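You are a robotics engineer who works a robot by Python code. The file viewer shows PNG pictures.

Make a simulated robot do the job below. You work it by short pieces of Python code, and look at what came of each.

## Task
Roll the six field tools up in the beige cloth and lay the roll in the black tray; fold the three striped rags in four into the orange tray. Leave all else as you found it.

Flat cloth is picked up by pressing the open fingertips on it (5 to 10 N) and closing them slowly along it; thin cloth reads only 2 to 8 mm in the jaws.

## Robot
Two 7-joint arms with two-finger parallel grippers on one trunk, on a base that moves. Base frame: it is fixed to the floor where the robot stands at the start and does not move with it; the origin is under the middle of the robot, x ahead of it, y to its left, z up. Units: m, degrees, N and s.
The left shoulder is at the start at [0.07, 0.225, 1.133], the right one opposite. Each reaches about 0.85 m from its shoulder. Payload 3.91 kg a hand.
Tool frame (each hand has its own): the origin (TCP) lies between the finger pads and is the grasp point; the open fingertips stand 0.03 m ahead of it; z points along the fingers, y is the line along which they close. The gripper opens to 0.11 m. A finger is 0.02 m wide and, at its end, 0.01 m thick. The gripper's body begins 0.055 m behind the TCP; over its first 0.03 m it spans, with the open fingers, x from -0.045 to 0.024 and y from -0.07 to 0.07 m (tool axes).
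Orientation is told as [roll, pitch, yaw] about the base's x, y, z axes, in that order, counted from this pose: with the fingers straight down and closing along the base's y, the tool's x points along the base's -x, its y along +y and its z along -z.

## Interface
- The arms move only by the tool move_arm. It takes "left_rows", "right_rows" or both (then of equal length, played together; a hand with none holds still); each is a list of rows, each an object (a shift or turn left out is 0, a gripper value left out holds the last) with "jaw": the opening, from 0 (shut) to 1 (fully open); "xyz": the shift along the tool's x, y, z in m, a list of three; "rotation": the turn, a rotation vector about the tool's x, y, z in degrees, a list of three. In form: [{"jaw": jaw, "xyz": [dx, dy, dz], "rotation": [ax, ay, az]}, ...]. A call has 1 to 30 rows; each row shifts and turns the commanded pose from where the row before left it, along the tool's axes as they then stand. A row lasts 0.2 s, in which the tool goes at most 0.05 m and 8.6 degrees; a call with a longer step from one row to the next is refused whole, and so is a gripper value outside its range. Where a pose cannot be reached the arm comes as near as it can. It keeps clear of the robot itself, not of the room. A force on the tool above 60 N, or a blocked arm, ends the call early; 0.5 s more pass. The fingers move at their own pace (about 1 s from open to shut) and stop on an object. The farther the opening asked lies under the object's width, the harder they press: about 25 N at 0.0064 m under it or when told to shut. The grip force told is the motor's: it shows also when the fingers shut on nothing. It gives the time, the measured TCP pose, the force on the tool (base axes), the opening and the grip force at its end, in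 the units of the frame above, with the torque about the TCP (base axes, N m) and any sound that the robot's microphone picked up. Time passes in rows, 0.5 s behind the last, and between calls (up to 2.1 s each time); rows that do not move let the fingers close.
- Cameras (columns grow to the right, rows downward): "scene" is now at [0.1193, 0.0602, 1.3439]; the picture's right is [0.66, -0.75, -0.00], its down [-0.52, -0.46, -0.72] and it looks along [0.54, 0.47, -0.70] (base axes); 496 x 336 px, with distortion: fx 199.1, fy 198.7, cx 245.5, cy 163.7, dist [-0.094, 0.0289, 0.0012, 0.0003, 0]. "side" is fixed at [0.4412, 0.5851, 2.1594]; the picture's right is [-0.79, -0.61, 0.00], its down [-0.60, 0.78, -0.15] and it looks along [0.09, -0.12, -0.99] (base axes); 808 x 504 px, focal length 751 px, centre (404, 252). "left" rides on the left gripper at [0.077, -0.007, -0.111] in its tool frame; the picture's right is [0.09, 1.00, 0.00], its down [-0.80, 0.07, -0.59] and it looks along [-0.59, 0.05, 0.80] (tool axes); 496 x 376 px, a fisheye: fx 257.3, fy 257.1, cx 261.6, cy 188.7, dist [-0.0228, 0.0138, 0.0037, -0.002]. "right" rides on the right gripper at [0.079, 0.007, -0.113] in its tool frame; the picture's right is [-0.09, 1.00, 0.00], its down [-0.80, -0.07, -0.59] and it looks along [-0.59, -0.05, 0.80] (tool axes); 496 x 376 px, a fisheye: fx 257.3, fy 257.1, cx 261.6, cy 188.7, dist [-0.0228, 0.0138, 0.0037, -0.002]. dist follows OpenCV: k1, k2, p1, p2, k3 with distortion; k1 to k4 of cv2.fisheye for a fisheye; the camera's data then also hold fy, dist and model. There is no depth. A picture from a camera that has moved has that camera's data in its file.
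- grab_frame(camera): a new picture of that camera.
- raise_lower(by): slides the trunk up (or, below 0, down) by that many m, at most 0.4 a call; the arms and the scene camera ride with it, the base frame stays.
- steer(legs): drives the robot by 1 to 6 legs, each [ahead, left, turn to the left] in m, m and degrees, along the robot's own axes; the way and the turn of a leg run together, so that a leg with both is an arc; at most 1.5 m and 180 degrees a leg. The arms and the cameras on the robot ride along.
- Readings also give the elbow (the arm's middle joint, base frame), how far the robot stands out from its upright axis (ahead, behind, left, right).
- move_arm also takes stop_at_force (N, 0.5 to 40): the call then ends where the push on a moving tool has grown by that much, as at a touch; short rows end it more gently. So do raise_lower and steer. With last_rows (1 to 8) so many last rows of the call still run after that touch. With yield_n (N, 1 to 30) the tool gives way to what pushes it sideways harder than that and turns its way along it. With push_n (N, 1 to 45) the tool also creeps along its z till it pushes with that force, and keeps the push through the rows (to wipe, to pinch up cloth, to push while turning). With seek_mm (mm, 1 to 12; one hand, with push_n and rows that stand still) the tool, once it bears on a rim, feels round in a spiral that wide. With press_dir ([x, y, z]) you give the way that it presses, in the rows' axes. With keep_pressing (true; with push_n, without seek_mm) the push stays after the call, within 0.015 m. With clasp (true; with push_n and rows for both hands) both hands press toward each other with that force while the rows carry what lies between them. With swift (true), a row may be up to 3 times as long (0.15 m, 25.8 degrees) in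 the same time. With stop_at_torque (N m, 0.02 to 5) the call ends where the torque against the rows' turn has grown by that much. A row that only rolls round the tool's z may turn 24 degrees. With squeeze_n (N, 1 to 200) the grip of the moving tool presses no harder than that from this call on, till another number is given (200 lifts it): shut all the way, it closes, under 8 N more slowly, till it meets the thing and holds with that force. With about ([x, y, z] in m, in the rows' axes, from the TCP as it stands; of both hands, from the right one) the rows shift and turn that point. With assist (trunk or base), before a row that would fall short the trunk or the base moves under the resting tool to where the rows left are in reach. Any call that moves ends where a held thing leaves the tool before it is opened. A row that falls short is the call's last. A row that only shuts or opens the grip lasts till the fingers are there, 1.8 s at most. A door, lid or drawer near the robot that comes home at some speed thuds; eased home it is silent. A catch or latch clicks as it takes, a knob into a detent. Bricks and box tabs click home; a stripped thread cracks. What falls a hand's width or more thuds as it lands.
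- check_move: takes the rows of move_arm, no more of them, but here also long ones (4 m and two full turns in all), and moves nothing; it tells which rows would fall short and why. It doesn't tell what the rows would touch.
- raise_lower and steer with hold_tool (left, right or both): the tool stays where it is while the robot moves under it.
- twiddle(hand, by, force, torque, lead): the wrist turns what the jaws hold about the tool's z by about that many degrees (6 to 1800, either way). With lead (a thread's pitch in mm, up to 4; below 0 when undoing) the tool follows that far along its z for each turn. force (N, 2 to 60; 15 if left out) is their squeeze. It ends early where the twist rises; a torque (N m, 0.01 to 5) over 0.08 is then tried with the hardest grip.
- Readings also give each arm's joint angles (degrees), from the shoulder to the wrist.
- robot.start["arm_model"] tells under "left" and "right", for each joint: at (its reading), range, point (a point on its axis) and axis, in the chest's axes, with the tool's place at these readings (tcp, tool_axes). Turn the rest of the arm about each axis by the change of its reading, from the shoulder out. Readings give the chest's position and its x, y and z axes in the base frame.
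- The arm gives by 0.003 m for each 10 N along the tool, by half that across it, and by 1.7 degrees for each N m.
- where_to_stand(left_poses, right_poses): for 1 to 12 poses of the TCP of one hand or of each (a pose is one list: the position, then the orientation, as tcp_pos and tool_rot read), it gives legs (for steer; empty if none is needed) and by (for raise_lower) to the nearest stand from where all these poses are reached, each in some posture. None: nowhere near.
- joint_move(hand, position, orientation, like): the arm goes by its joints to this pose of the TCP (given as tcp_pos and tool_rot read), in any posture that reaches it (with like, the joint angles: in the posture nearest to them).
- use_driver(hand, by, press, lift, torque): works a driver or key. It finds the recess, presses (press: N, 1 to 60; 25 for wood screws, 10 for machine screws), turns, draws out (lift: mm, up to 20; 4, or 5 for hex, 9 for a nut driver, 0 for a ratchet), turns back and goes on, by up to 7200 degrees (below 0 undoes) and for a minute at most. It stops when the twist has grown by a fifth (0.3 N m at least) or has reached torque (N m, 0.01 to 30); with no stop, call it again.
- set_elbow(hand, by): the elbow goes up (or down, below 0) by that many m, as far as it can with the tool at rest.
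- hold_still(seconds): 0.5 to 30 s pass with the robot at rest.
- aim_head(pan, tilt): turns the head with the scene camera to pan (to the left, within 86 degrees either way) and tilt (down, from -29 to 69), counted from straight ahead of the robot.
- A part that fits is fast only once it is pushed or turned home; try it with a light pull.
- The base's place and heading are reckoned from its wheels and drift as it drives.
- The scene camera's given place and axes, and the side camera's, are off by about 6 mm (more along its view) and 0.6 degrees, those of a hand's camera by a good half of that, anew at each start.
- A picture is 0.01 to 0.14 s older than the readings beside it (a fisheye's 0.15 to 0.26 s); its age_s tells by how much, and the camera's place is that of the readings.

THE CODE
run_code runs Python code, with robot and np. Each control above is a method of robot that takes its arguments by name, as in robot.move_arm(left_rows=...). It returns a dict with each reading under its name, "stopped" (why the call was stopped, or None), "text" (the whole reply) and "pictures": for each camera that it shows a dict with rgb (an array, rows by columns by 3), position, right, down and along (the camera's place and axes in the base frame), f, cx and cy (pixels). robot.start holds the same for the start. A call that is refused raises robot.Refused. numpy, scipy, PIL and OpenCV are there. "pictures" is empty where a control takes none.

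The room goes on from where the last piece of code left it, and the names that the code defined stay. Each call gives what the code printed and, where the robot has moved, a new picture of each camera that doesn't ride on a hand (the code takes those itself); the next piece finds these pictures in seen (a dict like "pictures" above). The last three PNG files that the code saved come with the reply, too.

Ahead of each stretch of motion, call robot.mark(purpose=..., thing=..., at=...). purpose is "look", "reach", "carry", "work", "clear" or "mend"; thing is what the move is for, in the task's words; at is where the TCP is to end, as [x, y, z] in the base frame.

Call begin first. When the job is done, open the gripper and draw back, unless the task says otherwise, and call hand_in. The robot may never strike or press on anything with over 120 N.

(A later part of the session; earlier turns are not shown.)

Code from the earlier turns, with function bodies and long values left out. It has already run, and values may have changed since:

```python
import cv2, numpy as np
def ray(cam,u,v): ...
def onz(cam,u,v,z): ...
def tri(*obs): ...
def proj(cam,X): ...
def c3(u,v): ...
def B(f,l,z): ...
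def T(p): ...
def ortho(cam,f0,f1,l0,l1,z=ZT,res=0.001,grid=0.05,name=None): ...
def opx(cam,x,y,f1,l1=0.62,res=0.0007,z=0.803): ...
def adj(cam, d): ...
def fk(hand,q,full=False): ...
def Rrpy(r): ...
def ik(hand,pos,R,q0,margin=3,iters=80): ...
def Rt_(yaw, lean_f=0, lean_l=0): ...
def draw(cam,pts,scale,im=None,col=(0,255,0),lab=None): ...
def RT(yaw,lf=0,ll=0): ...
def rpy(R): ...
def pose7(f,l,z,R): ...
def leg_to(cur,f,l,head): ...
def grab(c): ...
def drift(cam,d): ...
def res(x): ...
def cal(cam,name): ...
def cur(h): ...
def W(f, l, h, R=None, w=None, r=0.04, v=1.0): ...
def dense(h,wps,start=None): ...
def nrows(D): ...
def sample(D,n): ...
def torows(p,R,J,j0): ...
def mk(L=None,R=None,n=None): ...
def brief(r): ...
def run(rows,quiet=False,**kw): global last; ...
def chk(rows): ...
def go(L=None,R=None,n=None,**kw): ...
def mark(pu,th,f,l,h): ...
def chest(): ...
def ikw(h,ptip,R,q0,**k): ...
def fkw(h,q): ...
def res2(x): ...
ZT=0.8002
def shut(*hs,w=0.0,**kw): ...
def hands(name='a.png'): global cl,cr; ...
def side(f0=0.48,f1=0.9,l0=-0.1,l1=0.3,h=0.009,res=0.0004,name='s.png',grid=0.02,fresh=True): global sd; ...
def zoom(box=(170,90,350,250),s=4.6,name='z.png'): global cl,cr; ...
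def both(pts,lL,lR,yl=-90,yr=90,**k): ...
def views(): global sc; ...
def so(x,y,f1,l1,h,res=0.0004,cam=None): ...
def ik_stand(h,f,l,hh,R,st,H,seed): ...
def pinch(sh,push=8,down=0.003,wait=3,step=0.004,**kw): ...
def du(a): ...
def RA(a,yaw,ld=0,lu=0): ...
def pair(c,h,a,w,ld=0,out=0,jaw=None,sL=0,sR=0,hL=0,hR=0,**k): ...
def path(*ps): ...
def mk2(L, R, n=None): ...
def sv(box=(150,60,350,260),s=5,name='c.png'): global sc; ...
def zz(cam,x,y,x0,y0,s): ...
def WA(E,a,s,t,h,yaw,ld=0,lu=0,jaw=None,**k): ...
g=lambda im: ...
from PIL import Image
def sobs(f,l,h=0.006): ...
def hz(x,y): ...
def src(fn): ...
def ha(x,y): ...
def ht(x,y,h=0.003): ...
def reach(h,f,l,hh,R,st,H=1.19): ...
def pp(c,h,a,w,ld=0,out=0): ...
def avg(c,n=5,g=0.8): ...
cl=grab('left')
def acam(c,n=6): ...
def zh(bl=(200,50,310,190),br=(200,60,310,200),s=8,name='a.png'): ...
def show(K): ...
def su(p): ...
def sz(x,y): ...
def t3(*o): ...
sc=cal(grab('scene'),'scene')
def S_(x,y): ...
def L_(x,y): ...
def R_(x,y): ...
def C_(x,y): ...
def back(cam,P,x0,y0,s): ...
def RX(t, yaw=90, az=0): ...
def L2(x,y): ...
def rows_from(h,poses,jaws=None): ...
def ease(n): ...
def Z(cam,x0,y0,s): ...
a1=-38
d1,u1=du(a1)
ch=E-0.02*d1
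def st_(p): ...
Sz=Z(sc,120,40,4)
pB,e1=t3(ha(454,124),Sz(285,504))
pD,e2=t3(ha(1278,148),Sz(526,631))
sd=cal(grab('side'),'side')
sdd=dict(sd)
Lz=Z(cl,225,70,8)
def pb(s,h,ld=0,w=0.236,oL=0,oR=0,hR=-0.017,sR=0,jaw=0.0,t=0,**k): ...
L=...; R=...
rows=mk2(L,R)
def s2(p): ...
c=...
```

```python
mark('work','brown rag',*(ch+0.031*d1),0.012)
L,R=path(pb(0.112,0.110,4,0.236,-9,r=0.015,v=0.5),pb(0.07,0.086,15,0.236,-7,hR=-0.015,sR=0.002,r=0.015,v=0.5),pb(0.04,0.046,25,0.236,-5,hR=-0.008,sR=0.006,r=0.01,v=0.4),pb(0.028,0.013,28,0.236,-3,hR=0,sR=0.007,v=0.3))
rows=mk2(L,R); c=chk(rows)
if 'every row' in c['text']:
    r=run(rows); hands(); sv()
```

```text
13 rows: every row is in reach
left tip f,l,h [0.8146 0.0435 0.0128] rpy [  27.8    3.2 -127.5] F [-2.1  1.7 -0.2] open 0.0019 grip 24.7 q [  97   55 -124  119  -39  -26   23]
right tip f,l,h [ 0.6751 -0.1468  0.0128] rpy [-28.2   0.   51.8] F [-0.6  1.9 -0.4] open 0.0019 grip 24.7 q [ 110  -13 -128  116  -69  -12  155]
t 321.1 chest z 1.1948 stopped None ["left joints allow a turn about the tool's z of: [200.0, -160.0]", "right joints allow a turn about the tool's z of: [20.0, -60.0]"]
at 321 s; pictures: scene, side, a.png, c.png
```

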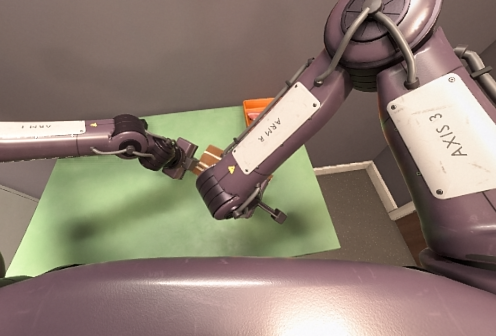

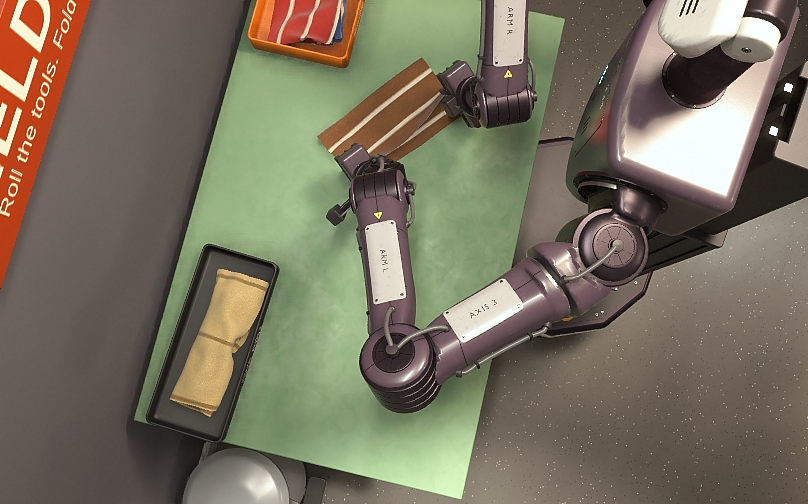

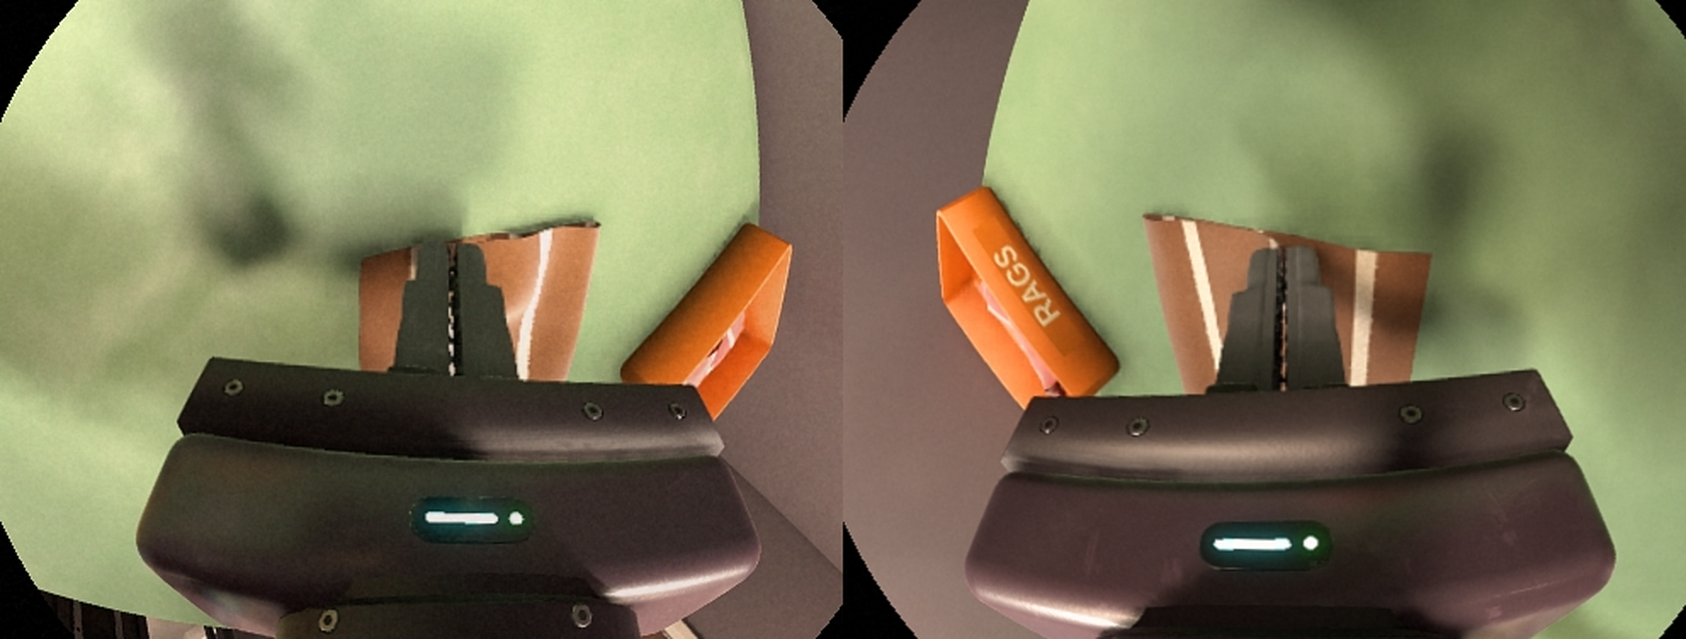

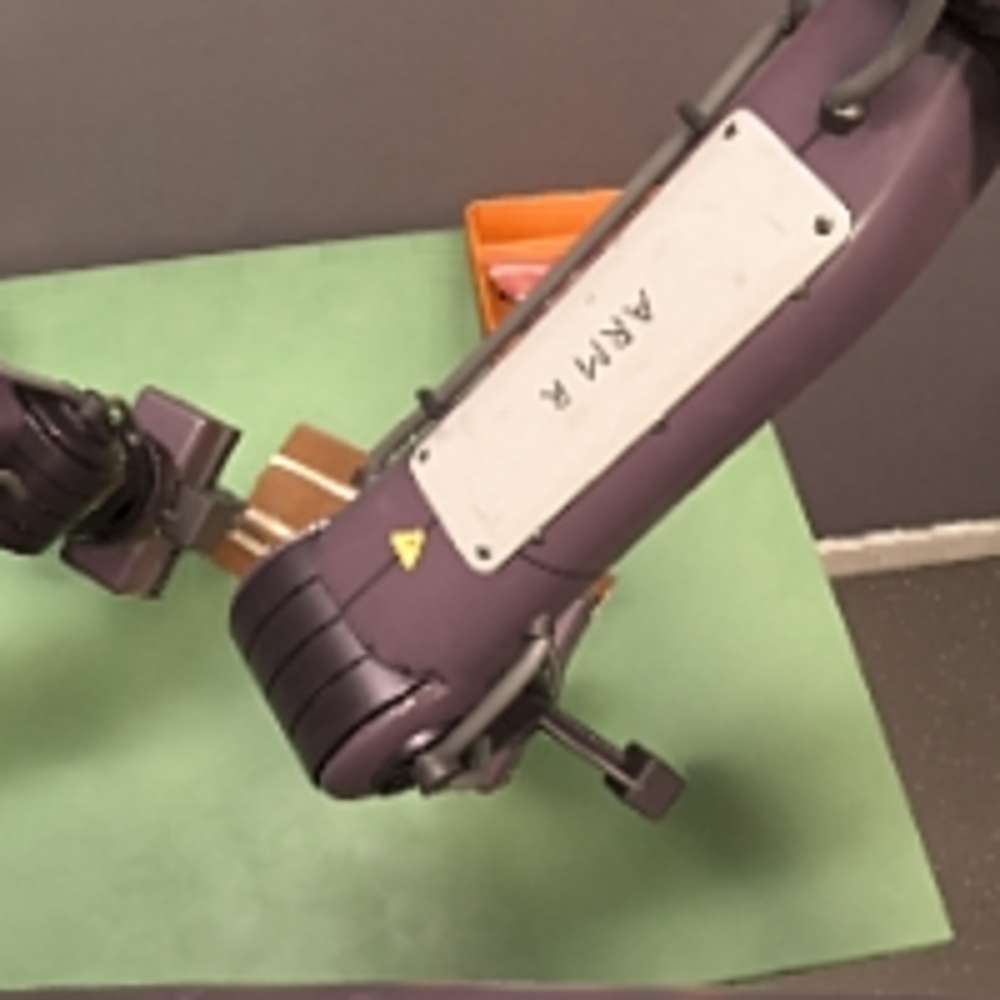

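```python
for n,p in [('B',(362,259)),('foldL',(600,224)),('D',(1432,254)),('foldR',(1144,215))]: print(n,s2(ht(*p,0.001)))
side(0.58,0.92,-0.24,0.12,h=0.003,res=0.00035)
```

```text
B [-0.0045  0.1198]
foldL [0.1243 0.1203]
D [-0.0184 -0.1266]
foldR [ 0.1208 -0.1256]
at 321 s; pictures: s.png
```

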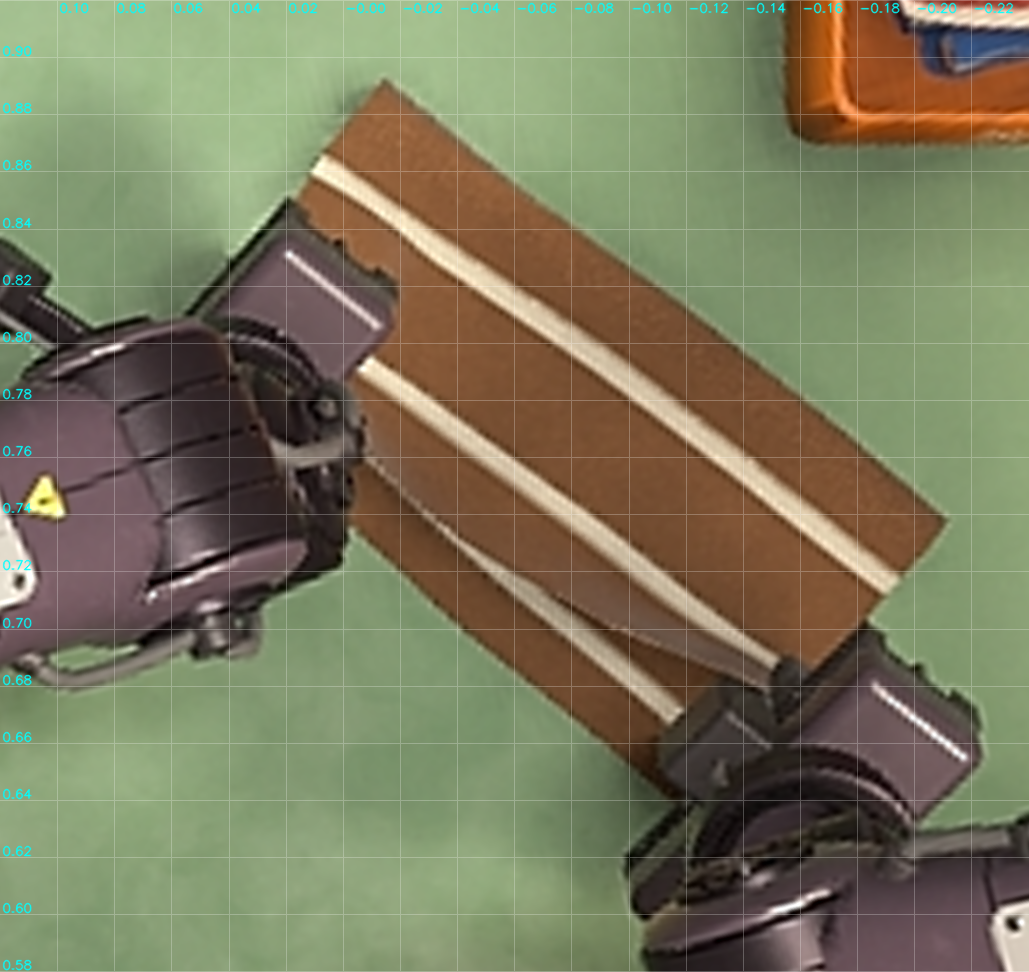

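```python
mark('clear','brown rag',*(ch-0.01*d1),0.05)
L,R=path(pb(0.023,0.013,26,0.236,-3,hR=0,sR=0.005,r=0.001,v=0.2),pb(0.012,0.018,20,0.236,-2,hR=0,sR=0.005,jaw=0.022,r=0.003,v=0.2),
         pb(-0.008,0.018,13,0.236,0,hR=0,sR=0.003,jaw=0.024,r=0.008,v=0.4),pb(-0.006,0.052,4,0.232,0,hR=0,jaw=0.035,v=0.7))
r=run(mk2(L,R),quiet=True)
A2=52; d2,u2=du(A2); C2=ch+0.059*d1-0.003*u1
mark('reach','brown rag',*C2,0.035)
L,R=path(pair(ch+0.015*d1,0.07,-15,0.205,0,2,0.04),pair(ch+0.04*d1,0.07,18,0.165,0,4,0.04),pair(C2,0.055,45,0.128,0,6,0.04,r=0.02),pair(C2,0.035,A2,0.112,0,6,0.04))
rows=mk2(L,R); c=chk(rows)
if 'every row' in c['text']:
    r=run(rows); hands(); sv()
```

```text
13 rows: every row is in reach
left tip f,l,h [ 0.7202 -0.0374  0.0342] rpy [  0.   -5.8 -37.9] F [-1.   0.7  2.3] open 0.0397 grip 0.0 q [  94   31 -108  116  -71   -8  144]
right tip f,l,h [ 0.8082 -0.1056  0.0352] rpy [ -0.3  -5.8 142.3] F [ 0.4  1.3 -0.2] open 0.0403 grip 0.0 q [ 107   -1 -130   79  -51   29   22]
t 328.0 chest z 1.1941 stopped None ["left joints allow a turn about the tool's z of: [330.0, -30.0]", "right joints allow a turn about the tool's z of: [170.0, -210.0]"]
at 328 s; pictures: scene, side, a.png, c.png
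```

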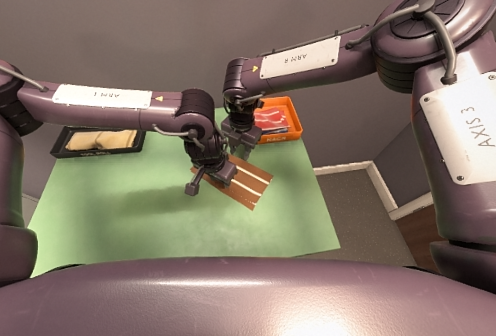

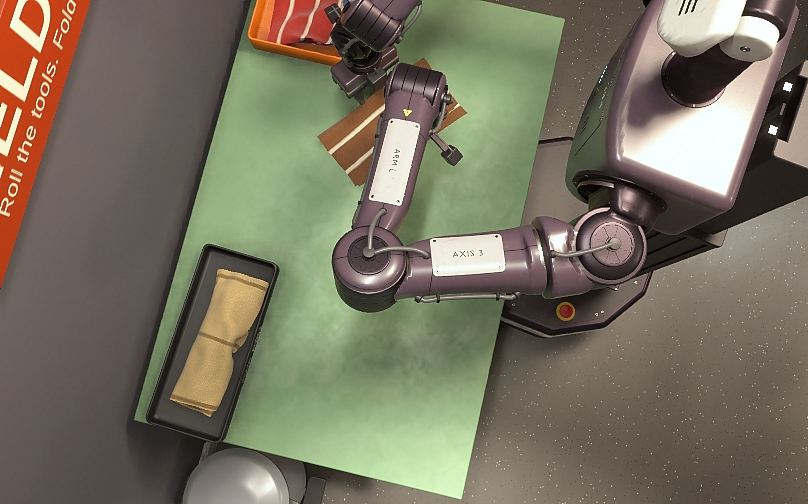

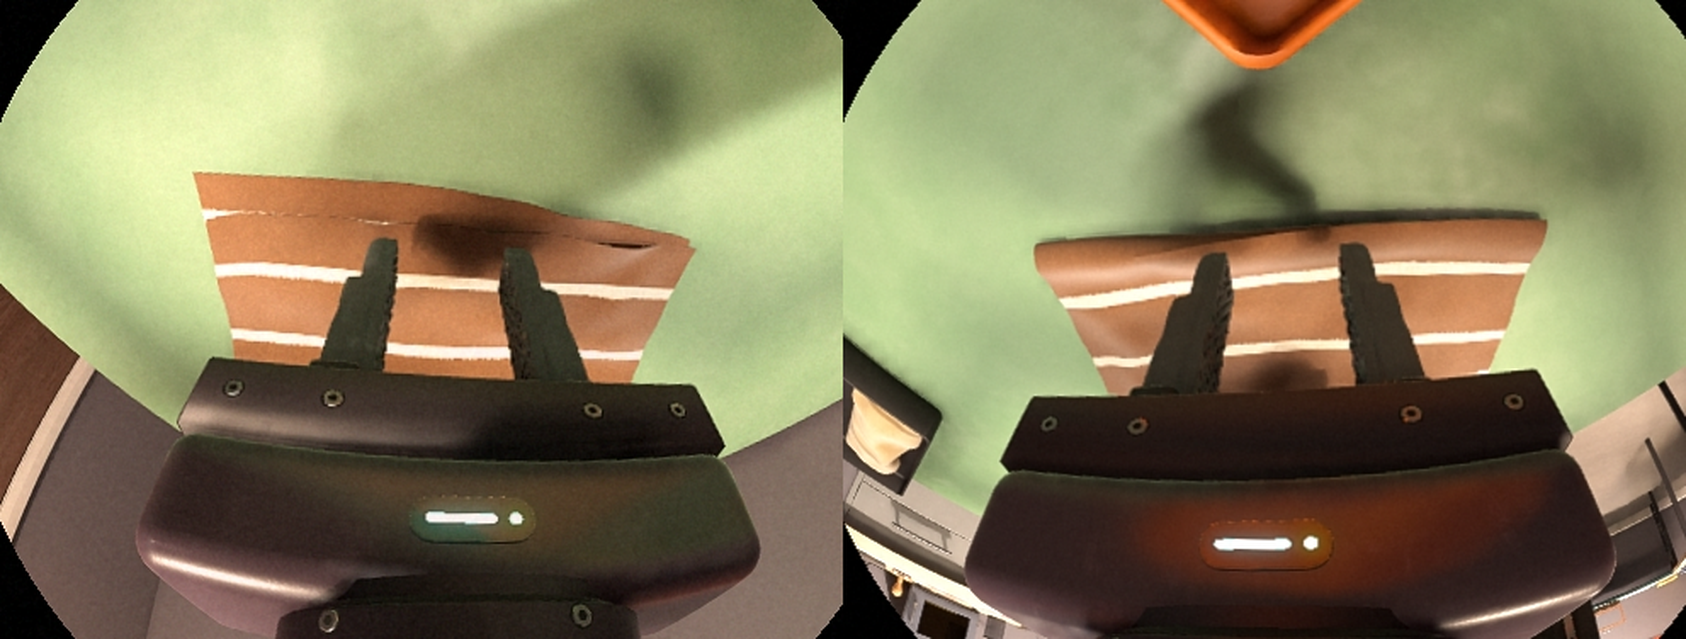

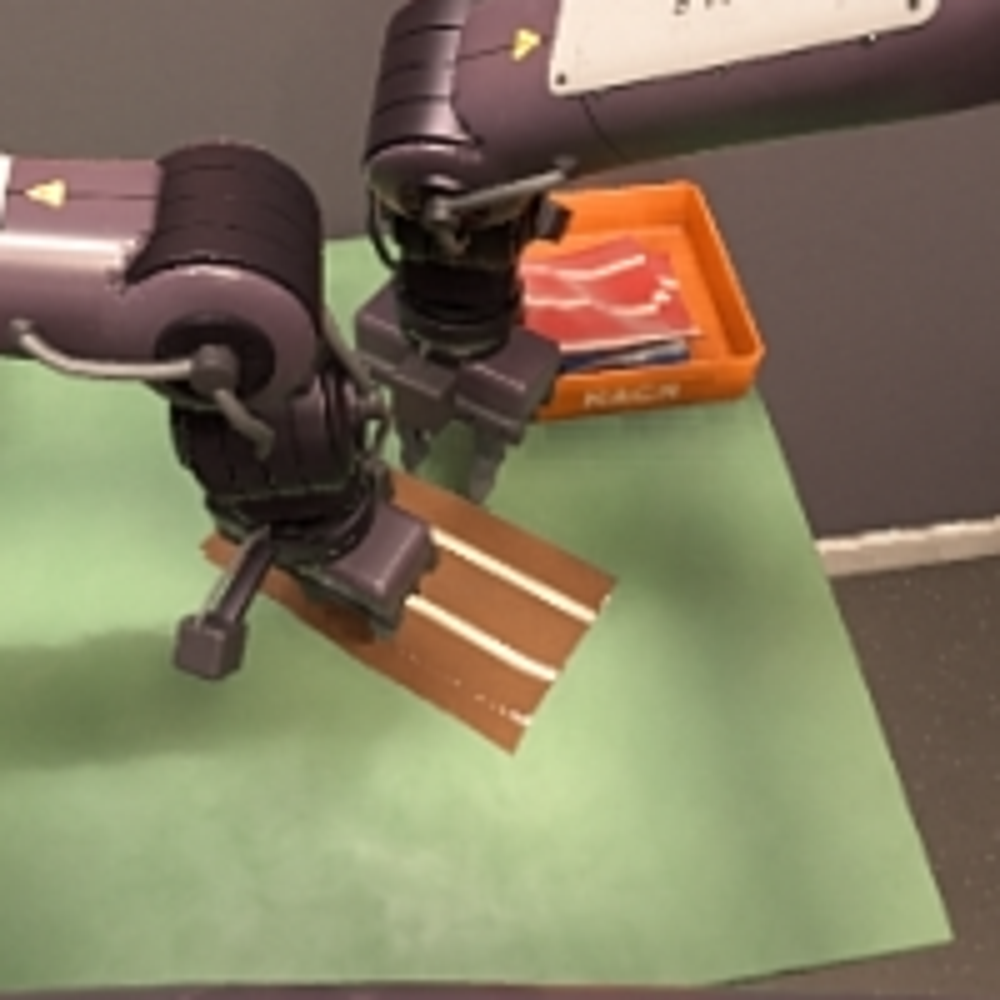

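```python
print('bottom'); 
for p in [(193,172),(300,177),(400,182),(460,190),(520,201),(570,215),(690,239)]: print(p,su(ht(*p,0.001)))
print('top')
for p in [(205,220),(300,215),(385,223),(460,226),(530,232),(610,243),(695,250)]: print(p,su(ht(*p,0.003)))
print('crease')
for h in (0.003,0.007):
  for p in [(1035,245),(1140,237),(1230,230),(1290,226),(1350,224),(1450,220),(1547,221)]: print(h,p,su(ht(*p,h)))
side(0.58,0.92,-0.24,0.12,h=0.004,res=0.00035)
for p in [(0.89,-0.013),(0.738,-0.21)]: print(su(np.array(p)+[-0.002,0.0035]))
a=avg('right',4); a.crop((200,100,330,200)).resize((1170,900),Image.BICUBIC).save('b.png')
```

```text
bottom
(193, 172) [-0.1239  0.076 ]
(300, 177) [-0.0687  0.0723]
(400, 182) [-0.0239  0.0715]
(460, 190) [0.0022 0.0698]
(520, 201) [0.0291 0.0674]
(570, 215) [0.0536 0.0636]
(690, 239) [0.1219 0.0611]
top
(205, 220) [-0.1215  0.0505]
(300, 215) [-0.0698  0.0538]
(385, 223) [-0.0299  0.0515]
(460, 226) [0.004  0.0527]
(530, 232) [0.0362 0.0532]
(610, 243) [0.0768 0.0526]
(695, 250) [0.1264 0.0563]
crease
0.003 (1035, 245) [ 0.126  -0.0605]
0.003 (1140, 237) [ 0.0665 -0.0563]
0.003 (1230, 230) [ 0.0235 -0.055 ]
0.003 (1290, 226) [-0.0034 -0.0545]
0.003 (1350, 224) [-0.0301 -0.0538]
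0.003 (1450, 220) [-0.0769 -0.0544]
0.003 (1547, 221) [-0.1305 -0.0541]
0.007 (1035, 245) [ 0.1228 -0.0626]
0.007 (1140, 237) [ 0.0648 -0.0586]
0.007 (1230, 230) [ 0.0227 -0.0572]
0.007 (1290, 226) [-0.0035 -0.0568]
0.007 (1350, 224) [-0.0296 -0.0561]
0.007 (1450, 220) [-0.0753 -0.0567]
0.007 (1547, 221) [-0.1276 -0.0565]
[ 0.1252 -0.0597]
[-0.1236 -0.0612]
at 328 s; pictures: s.png, b.png
```

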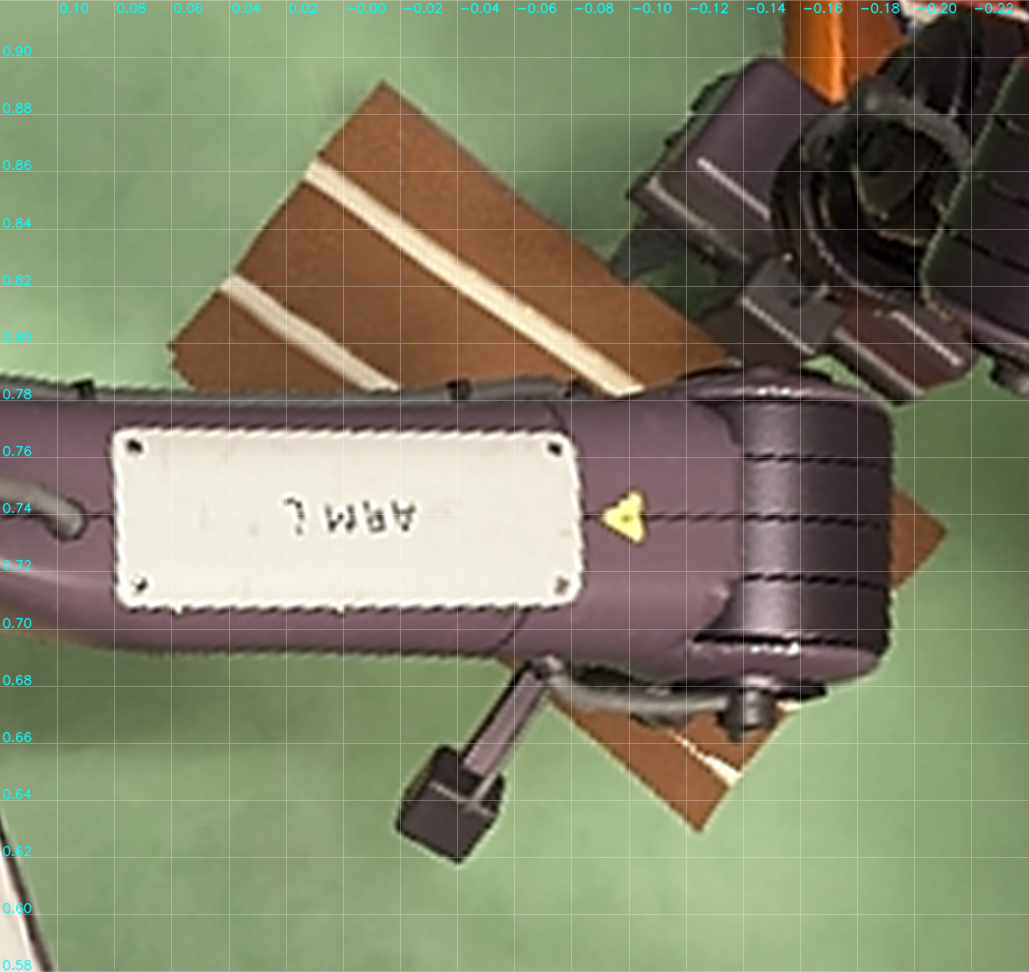

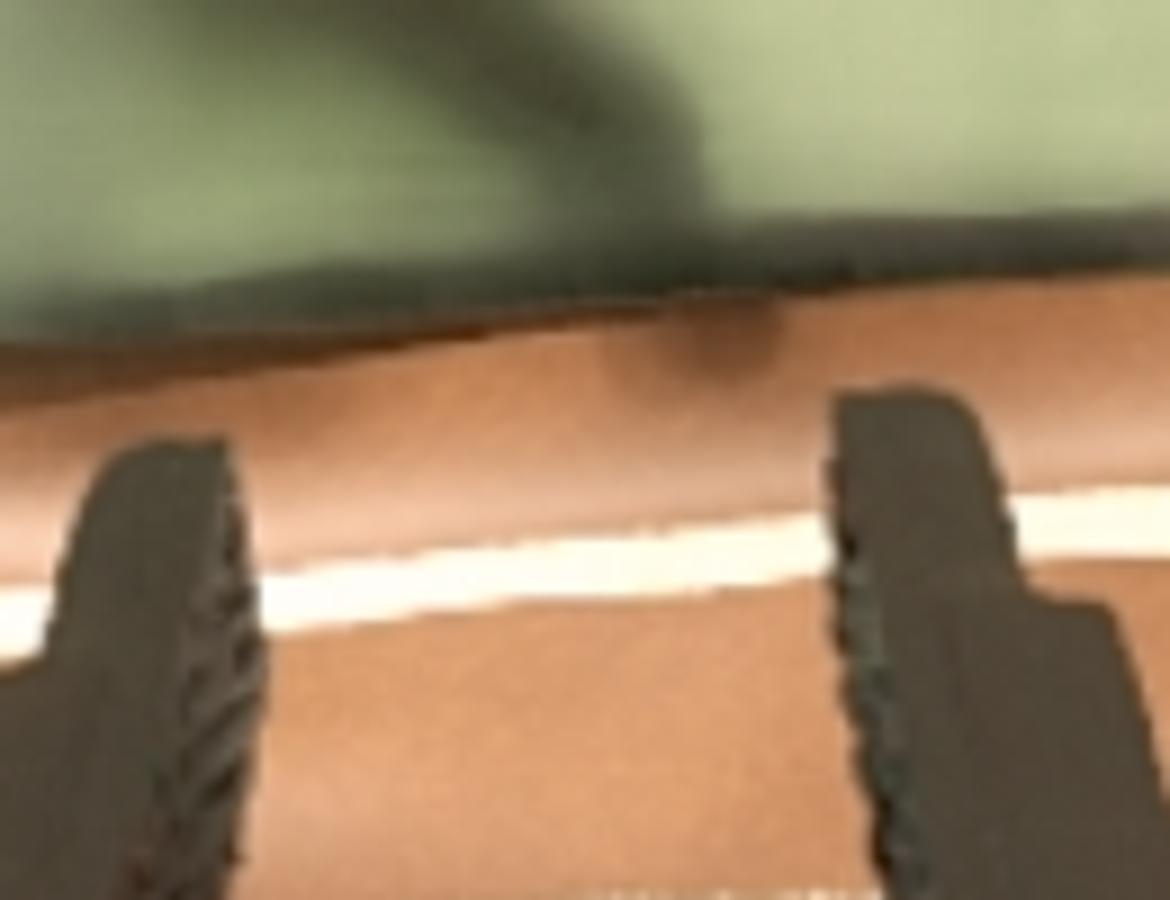

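```python
pl=C2+0.052*u2; pr=C2-0.052*u2
mark('reach','brown rag',*C2,0.007)
r=run(mk2([W(*pl,0.007,RA(A2,-90,0,-8),0.04,v=0.5)],[W(*pr,0.007,RA(A2,90,0,3),0.04,v=0.5)]),quiet=True)
mark('work','brown rag',*C2,0.002)
r=pinch({'left':0,'right':0},push=8,down=0.004,wait=2); hands(); zh((170,110,360,220),(165,110,355,220),5,'b.png')
```

```text
left tip f,l,h [ 0.7239 -0.0396  0.0025] rpy [  0.   -8.1 -38. ] F [-2.4  1.1  5.5] open 0.0026 grip 25.1 q [  90   31 -110  114  -66  -15  141]
right tip f,l,h [ 0.8046 -0.1022  0.0008] rpy [  0.2  -3.3 141.8] F [0.9 1.7 7.3] open 0.0026 grip 25.3 q [ 101   -2 -128   77  -53   22   21]
t 335.3 chest z 1.1959 stopped None ["left joints allow a turn about the tool's z of: [170.0, -30.0]", "right joints allow a turn about the tool's z of: [170.0, -210.0]"]
at 335 s; pictures: scene, side, a.png, b.png
```

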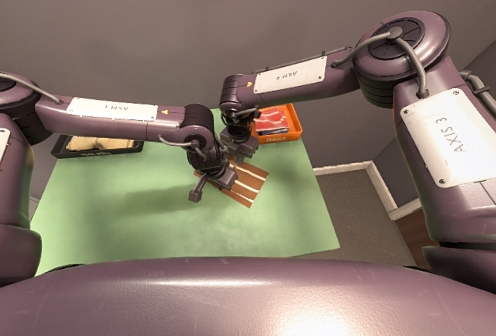

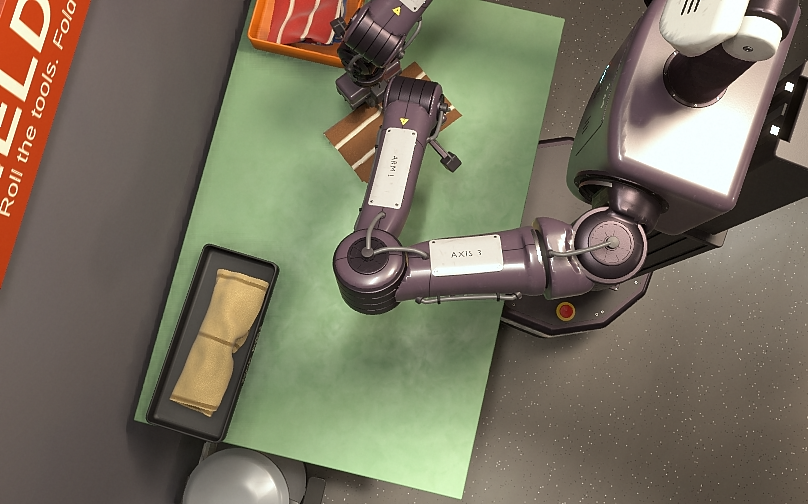

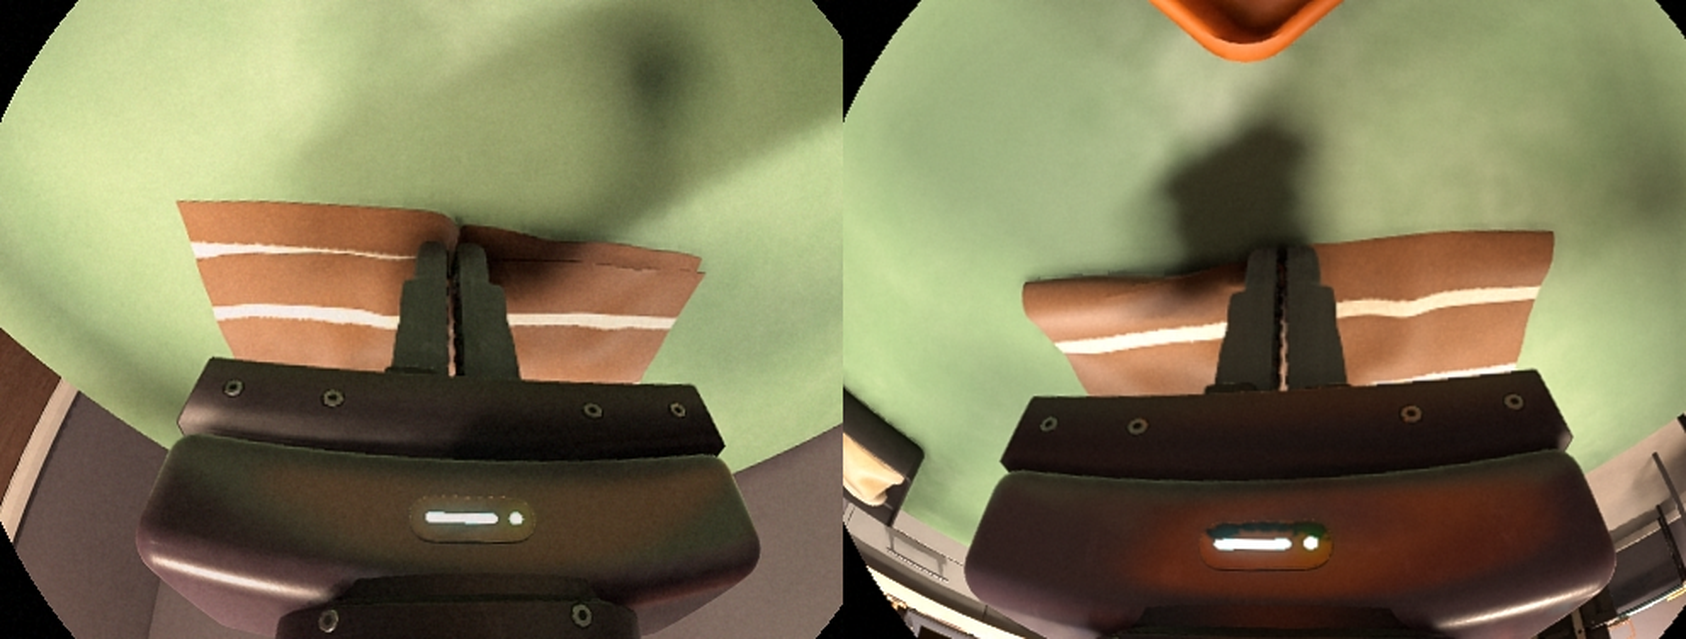

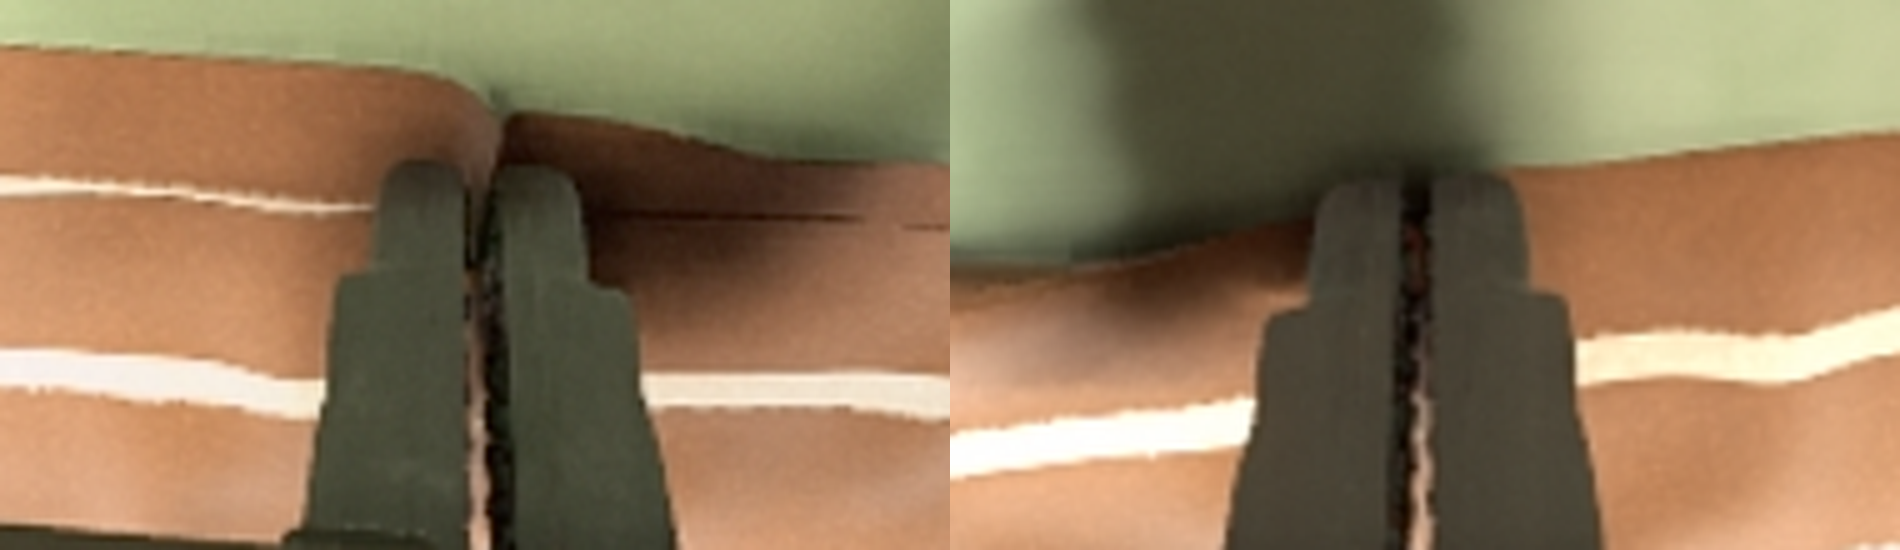

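```python
mark('work','brown rag',0.82,-0.19,0.195)
L,R=path(pair(C2,0.05,A2,0.103,0,6,0.0,v=0.5),pair(C2+[0.003,-0.006],0.135,46,0.104,0,6,0.0,r=0.03,v=0.6),pair((0.82,-0.19),0.195,10,0.104,6,6,0.0,v=0.8))
rows=mk2(L,R); c=chk(rows)
if 'every row' in c['text']:
    r=run(rows); hands(); sv()
```

```text
13 rows: every row is in reach
left tip f,l,h [ 0.8101 -0.1392  0.1924] rpy [  6.   -5.9 -80.3] F [-3.2  0.  -0.2] open 0.0026 grip 24.9 q [ 119   11 -110   92  -69   21  100]
right tip f,l,h [ 0.8279 -0.242   0.191 ] rpy [ -6.3  -6.2 100.5] F [0.6 1.1 0.4] open 0.0026 grip 24.9 q [ 121   30 -118   94  -67   25   47]
t 339.1 chest z 1.1956 stopped None ["left joints allow a turn about the tool's z of: [300.0, -70.0]", "right joints allow a turn about the tool's z of: [130.0, -230.0]"]
at 340 s; pictures: scene, side, a.png, c.png
```

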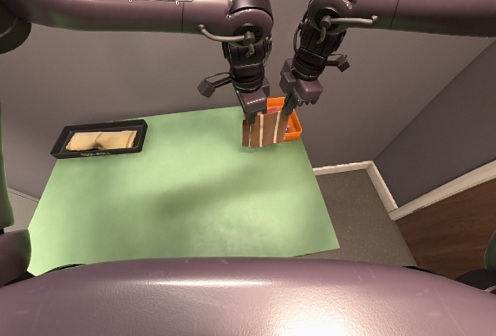

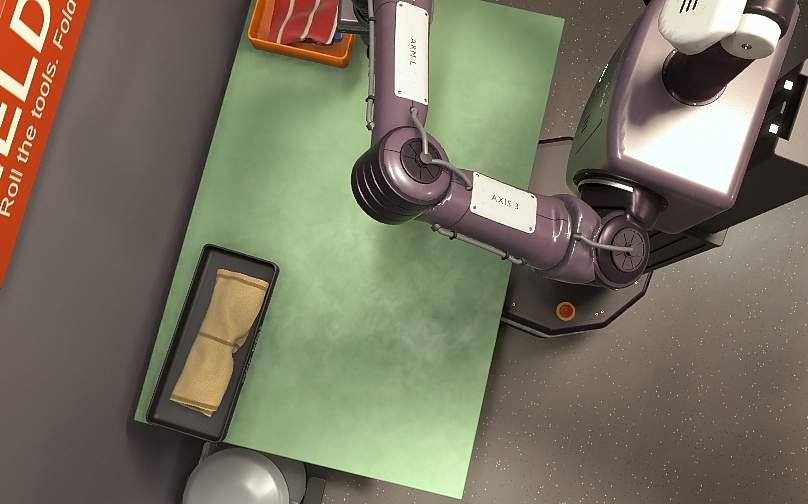

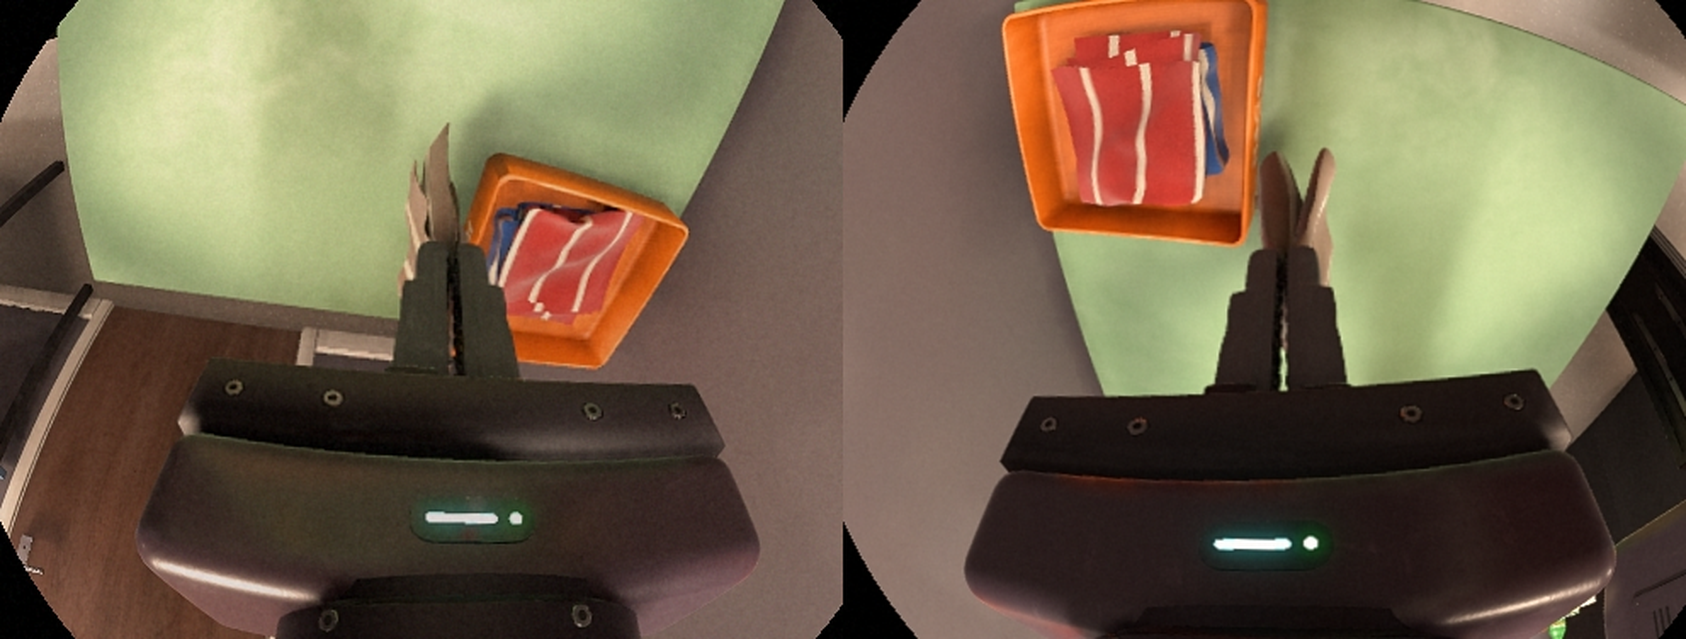

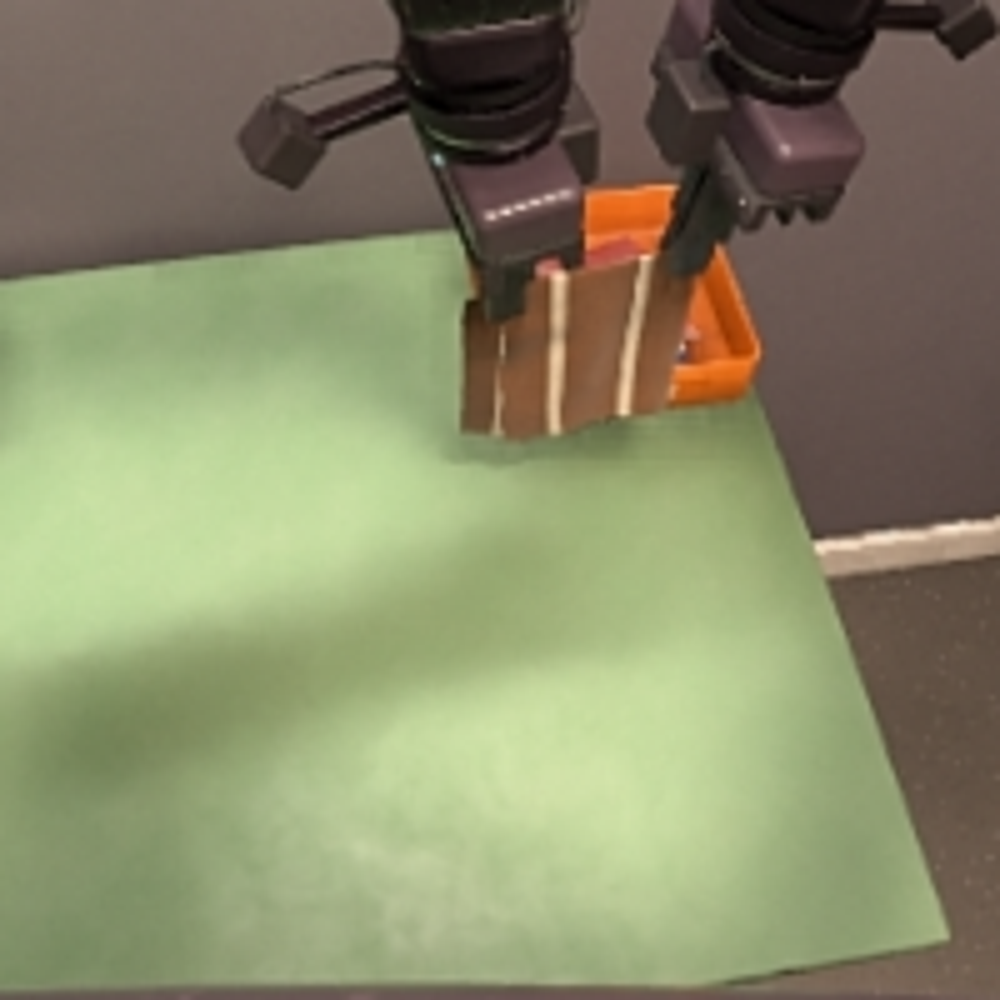

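```python
LB=-0.247; wB=0.104
mark('carry','brown rag',0.914,LB,0.044)
L,R=path(pair((0.92,-0.235),0.20,2,wB,18,6,0.0),pair((1.018,LB),0.188,0,wB,30,6,0.0,r=0.03),pair((1.035,LB),0.140,0,wB,34,6,0.0,r=0.012,v=0.5),
         pair((1.00,LB),0.128,0,wB,34,6,0.0,r=0.01,v=0.4),pair((0.96,LB),0.112,0,wB,33,6,0.0,r=0.01,v=0.4),pair((0.93,LB),0.088,0,wB,31,6,0.0,v=0.4))
rows=mk2(L,R); c=chk(rows)
if 'every row' in c['text']:
    r=run(rows); hands(); zh((190,50,370,210),(160,50,340,210),5,'b.png')
```

```text
15 rows: every row is in reach
left tip f,l,h [ 0.9302 -0.1948  0.0879] rpy [ 31.   -5.8 -91.4] F [1.2 0.3 0.8] open 0.0026 grip 24.8 q [ 103   -2 -119   74  -56  -10   86]
right tip f,l,h [ 0.9301 -0.2993  0.0882] rpy [-31.   -5.9  91.5] F [ 0.8  2.5 -0.3] open 0.0026 grip 25.3 q [ 106   38 -123   92  -40   -7   47]
t 343.1 chest z 1.196 stopped None ["left joints allow a turn about the tool's z of: [280.0, -250.0]", "right joints allow a turn about the tool's z of: [140.0, -230.0]"]
at 343 s; pictures: scene, side, a.png, b.png
```

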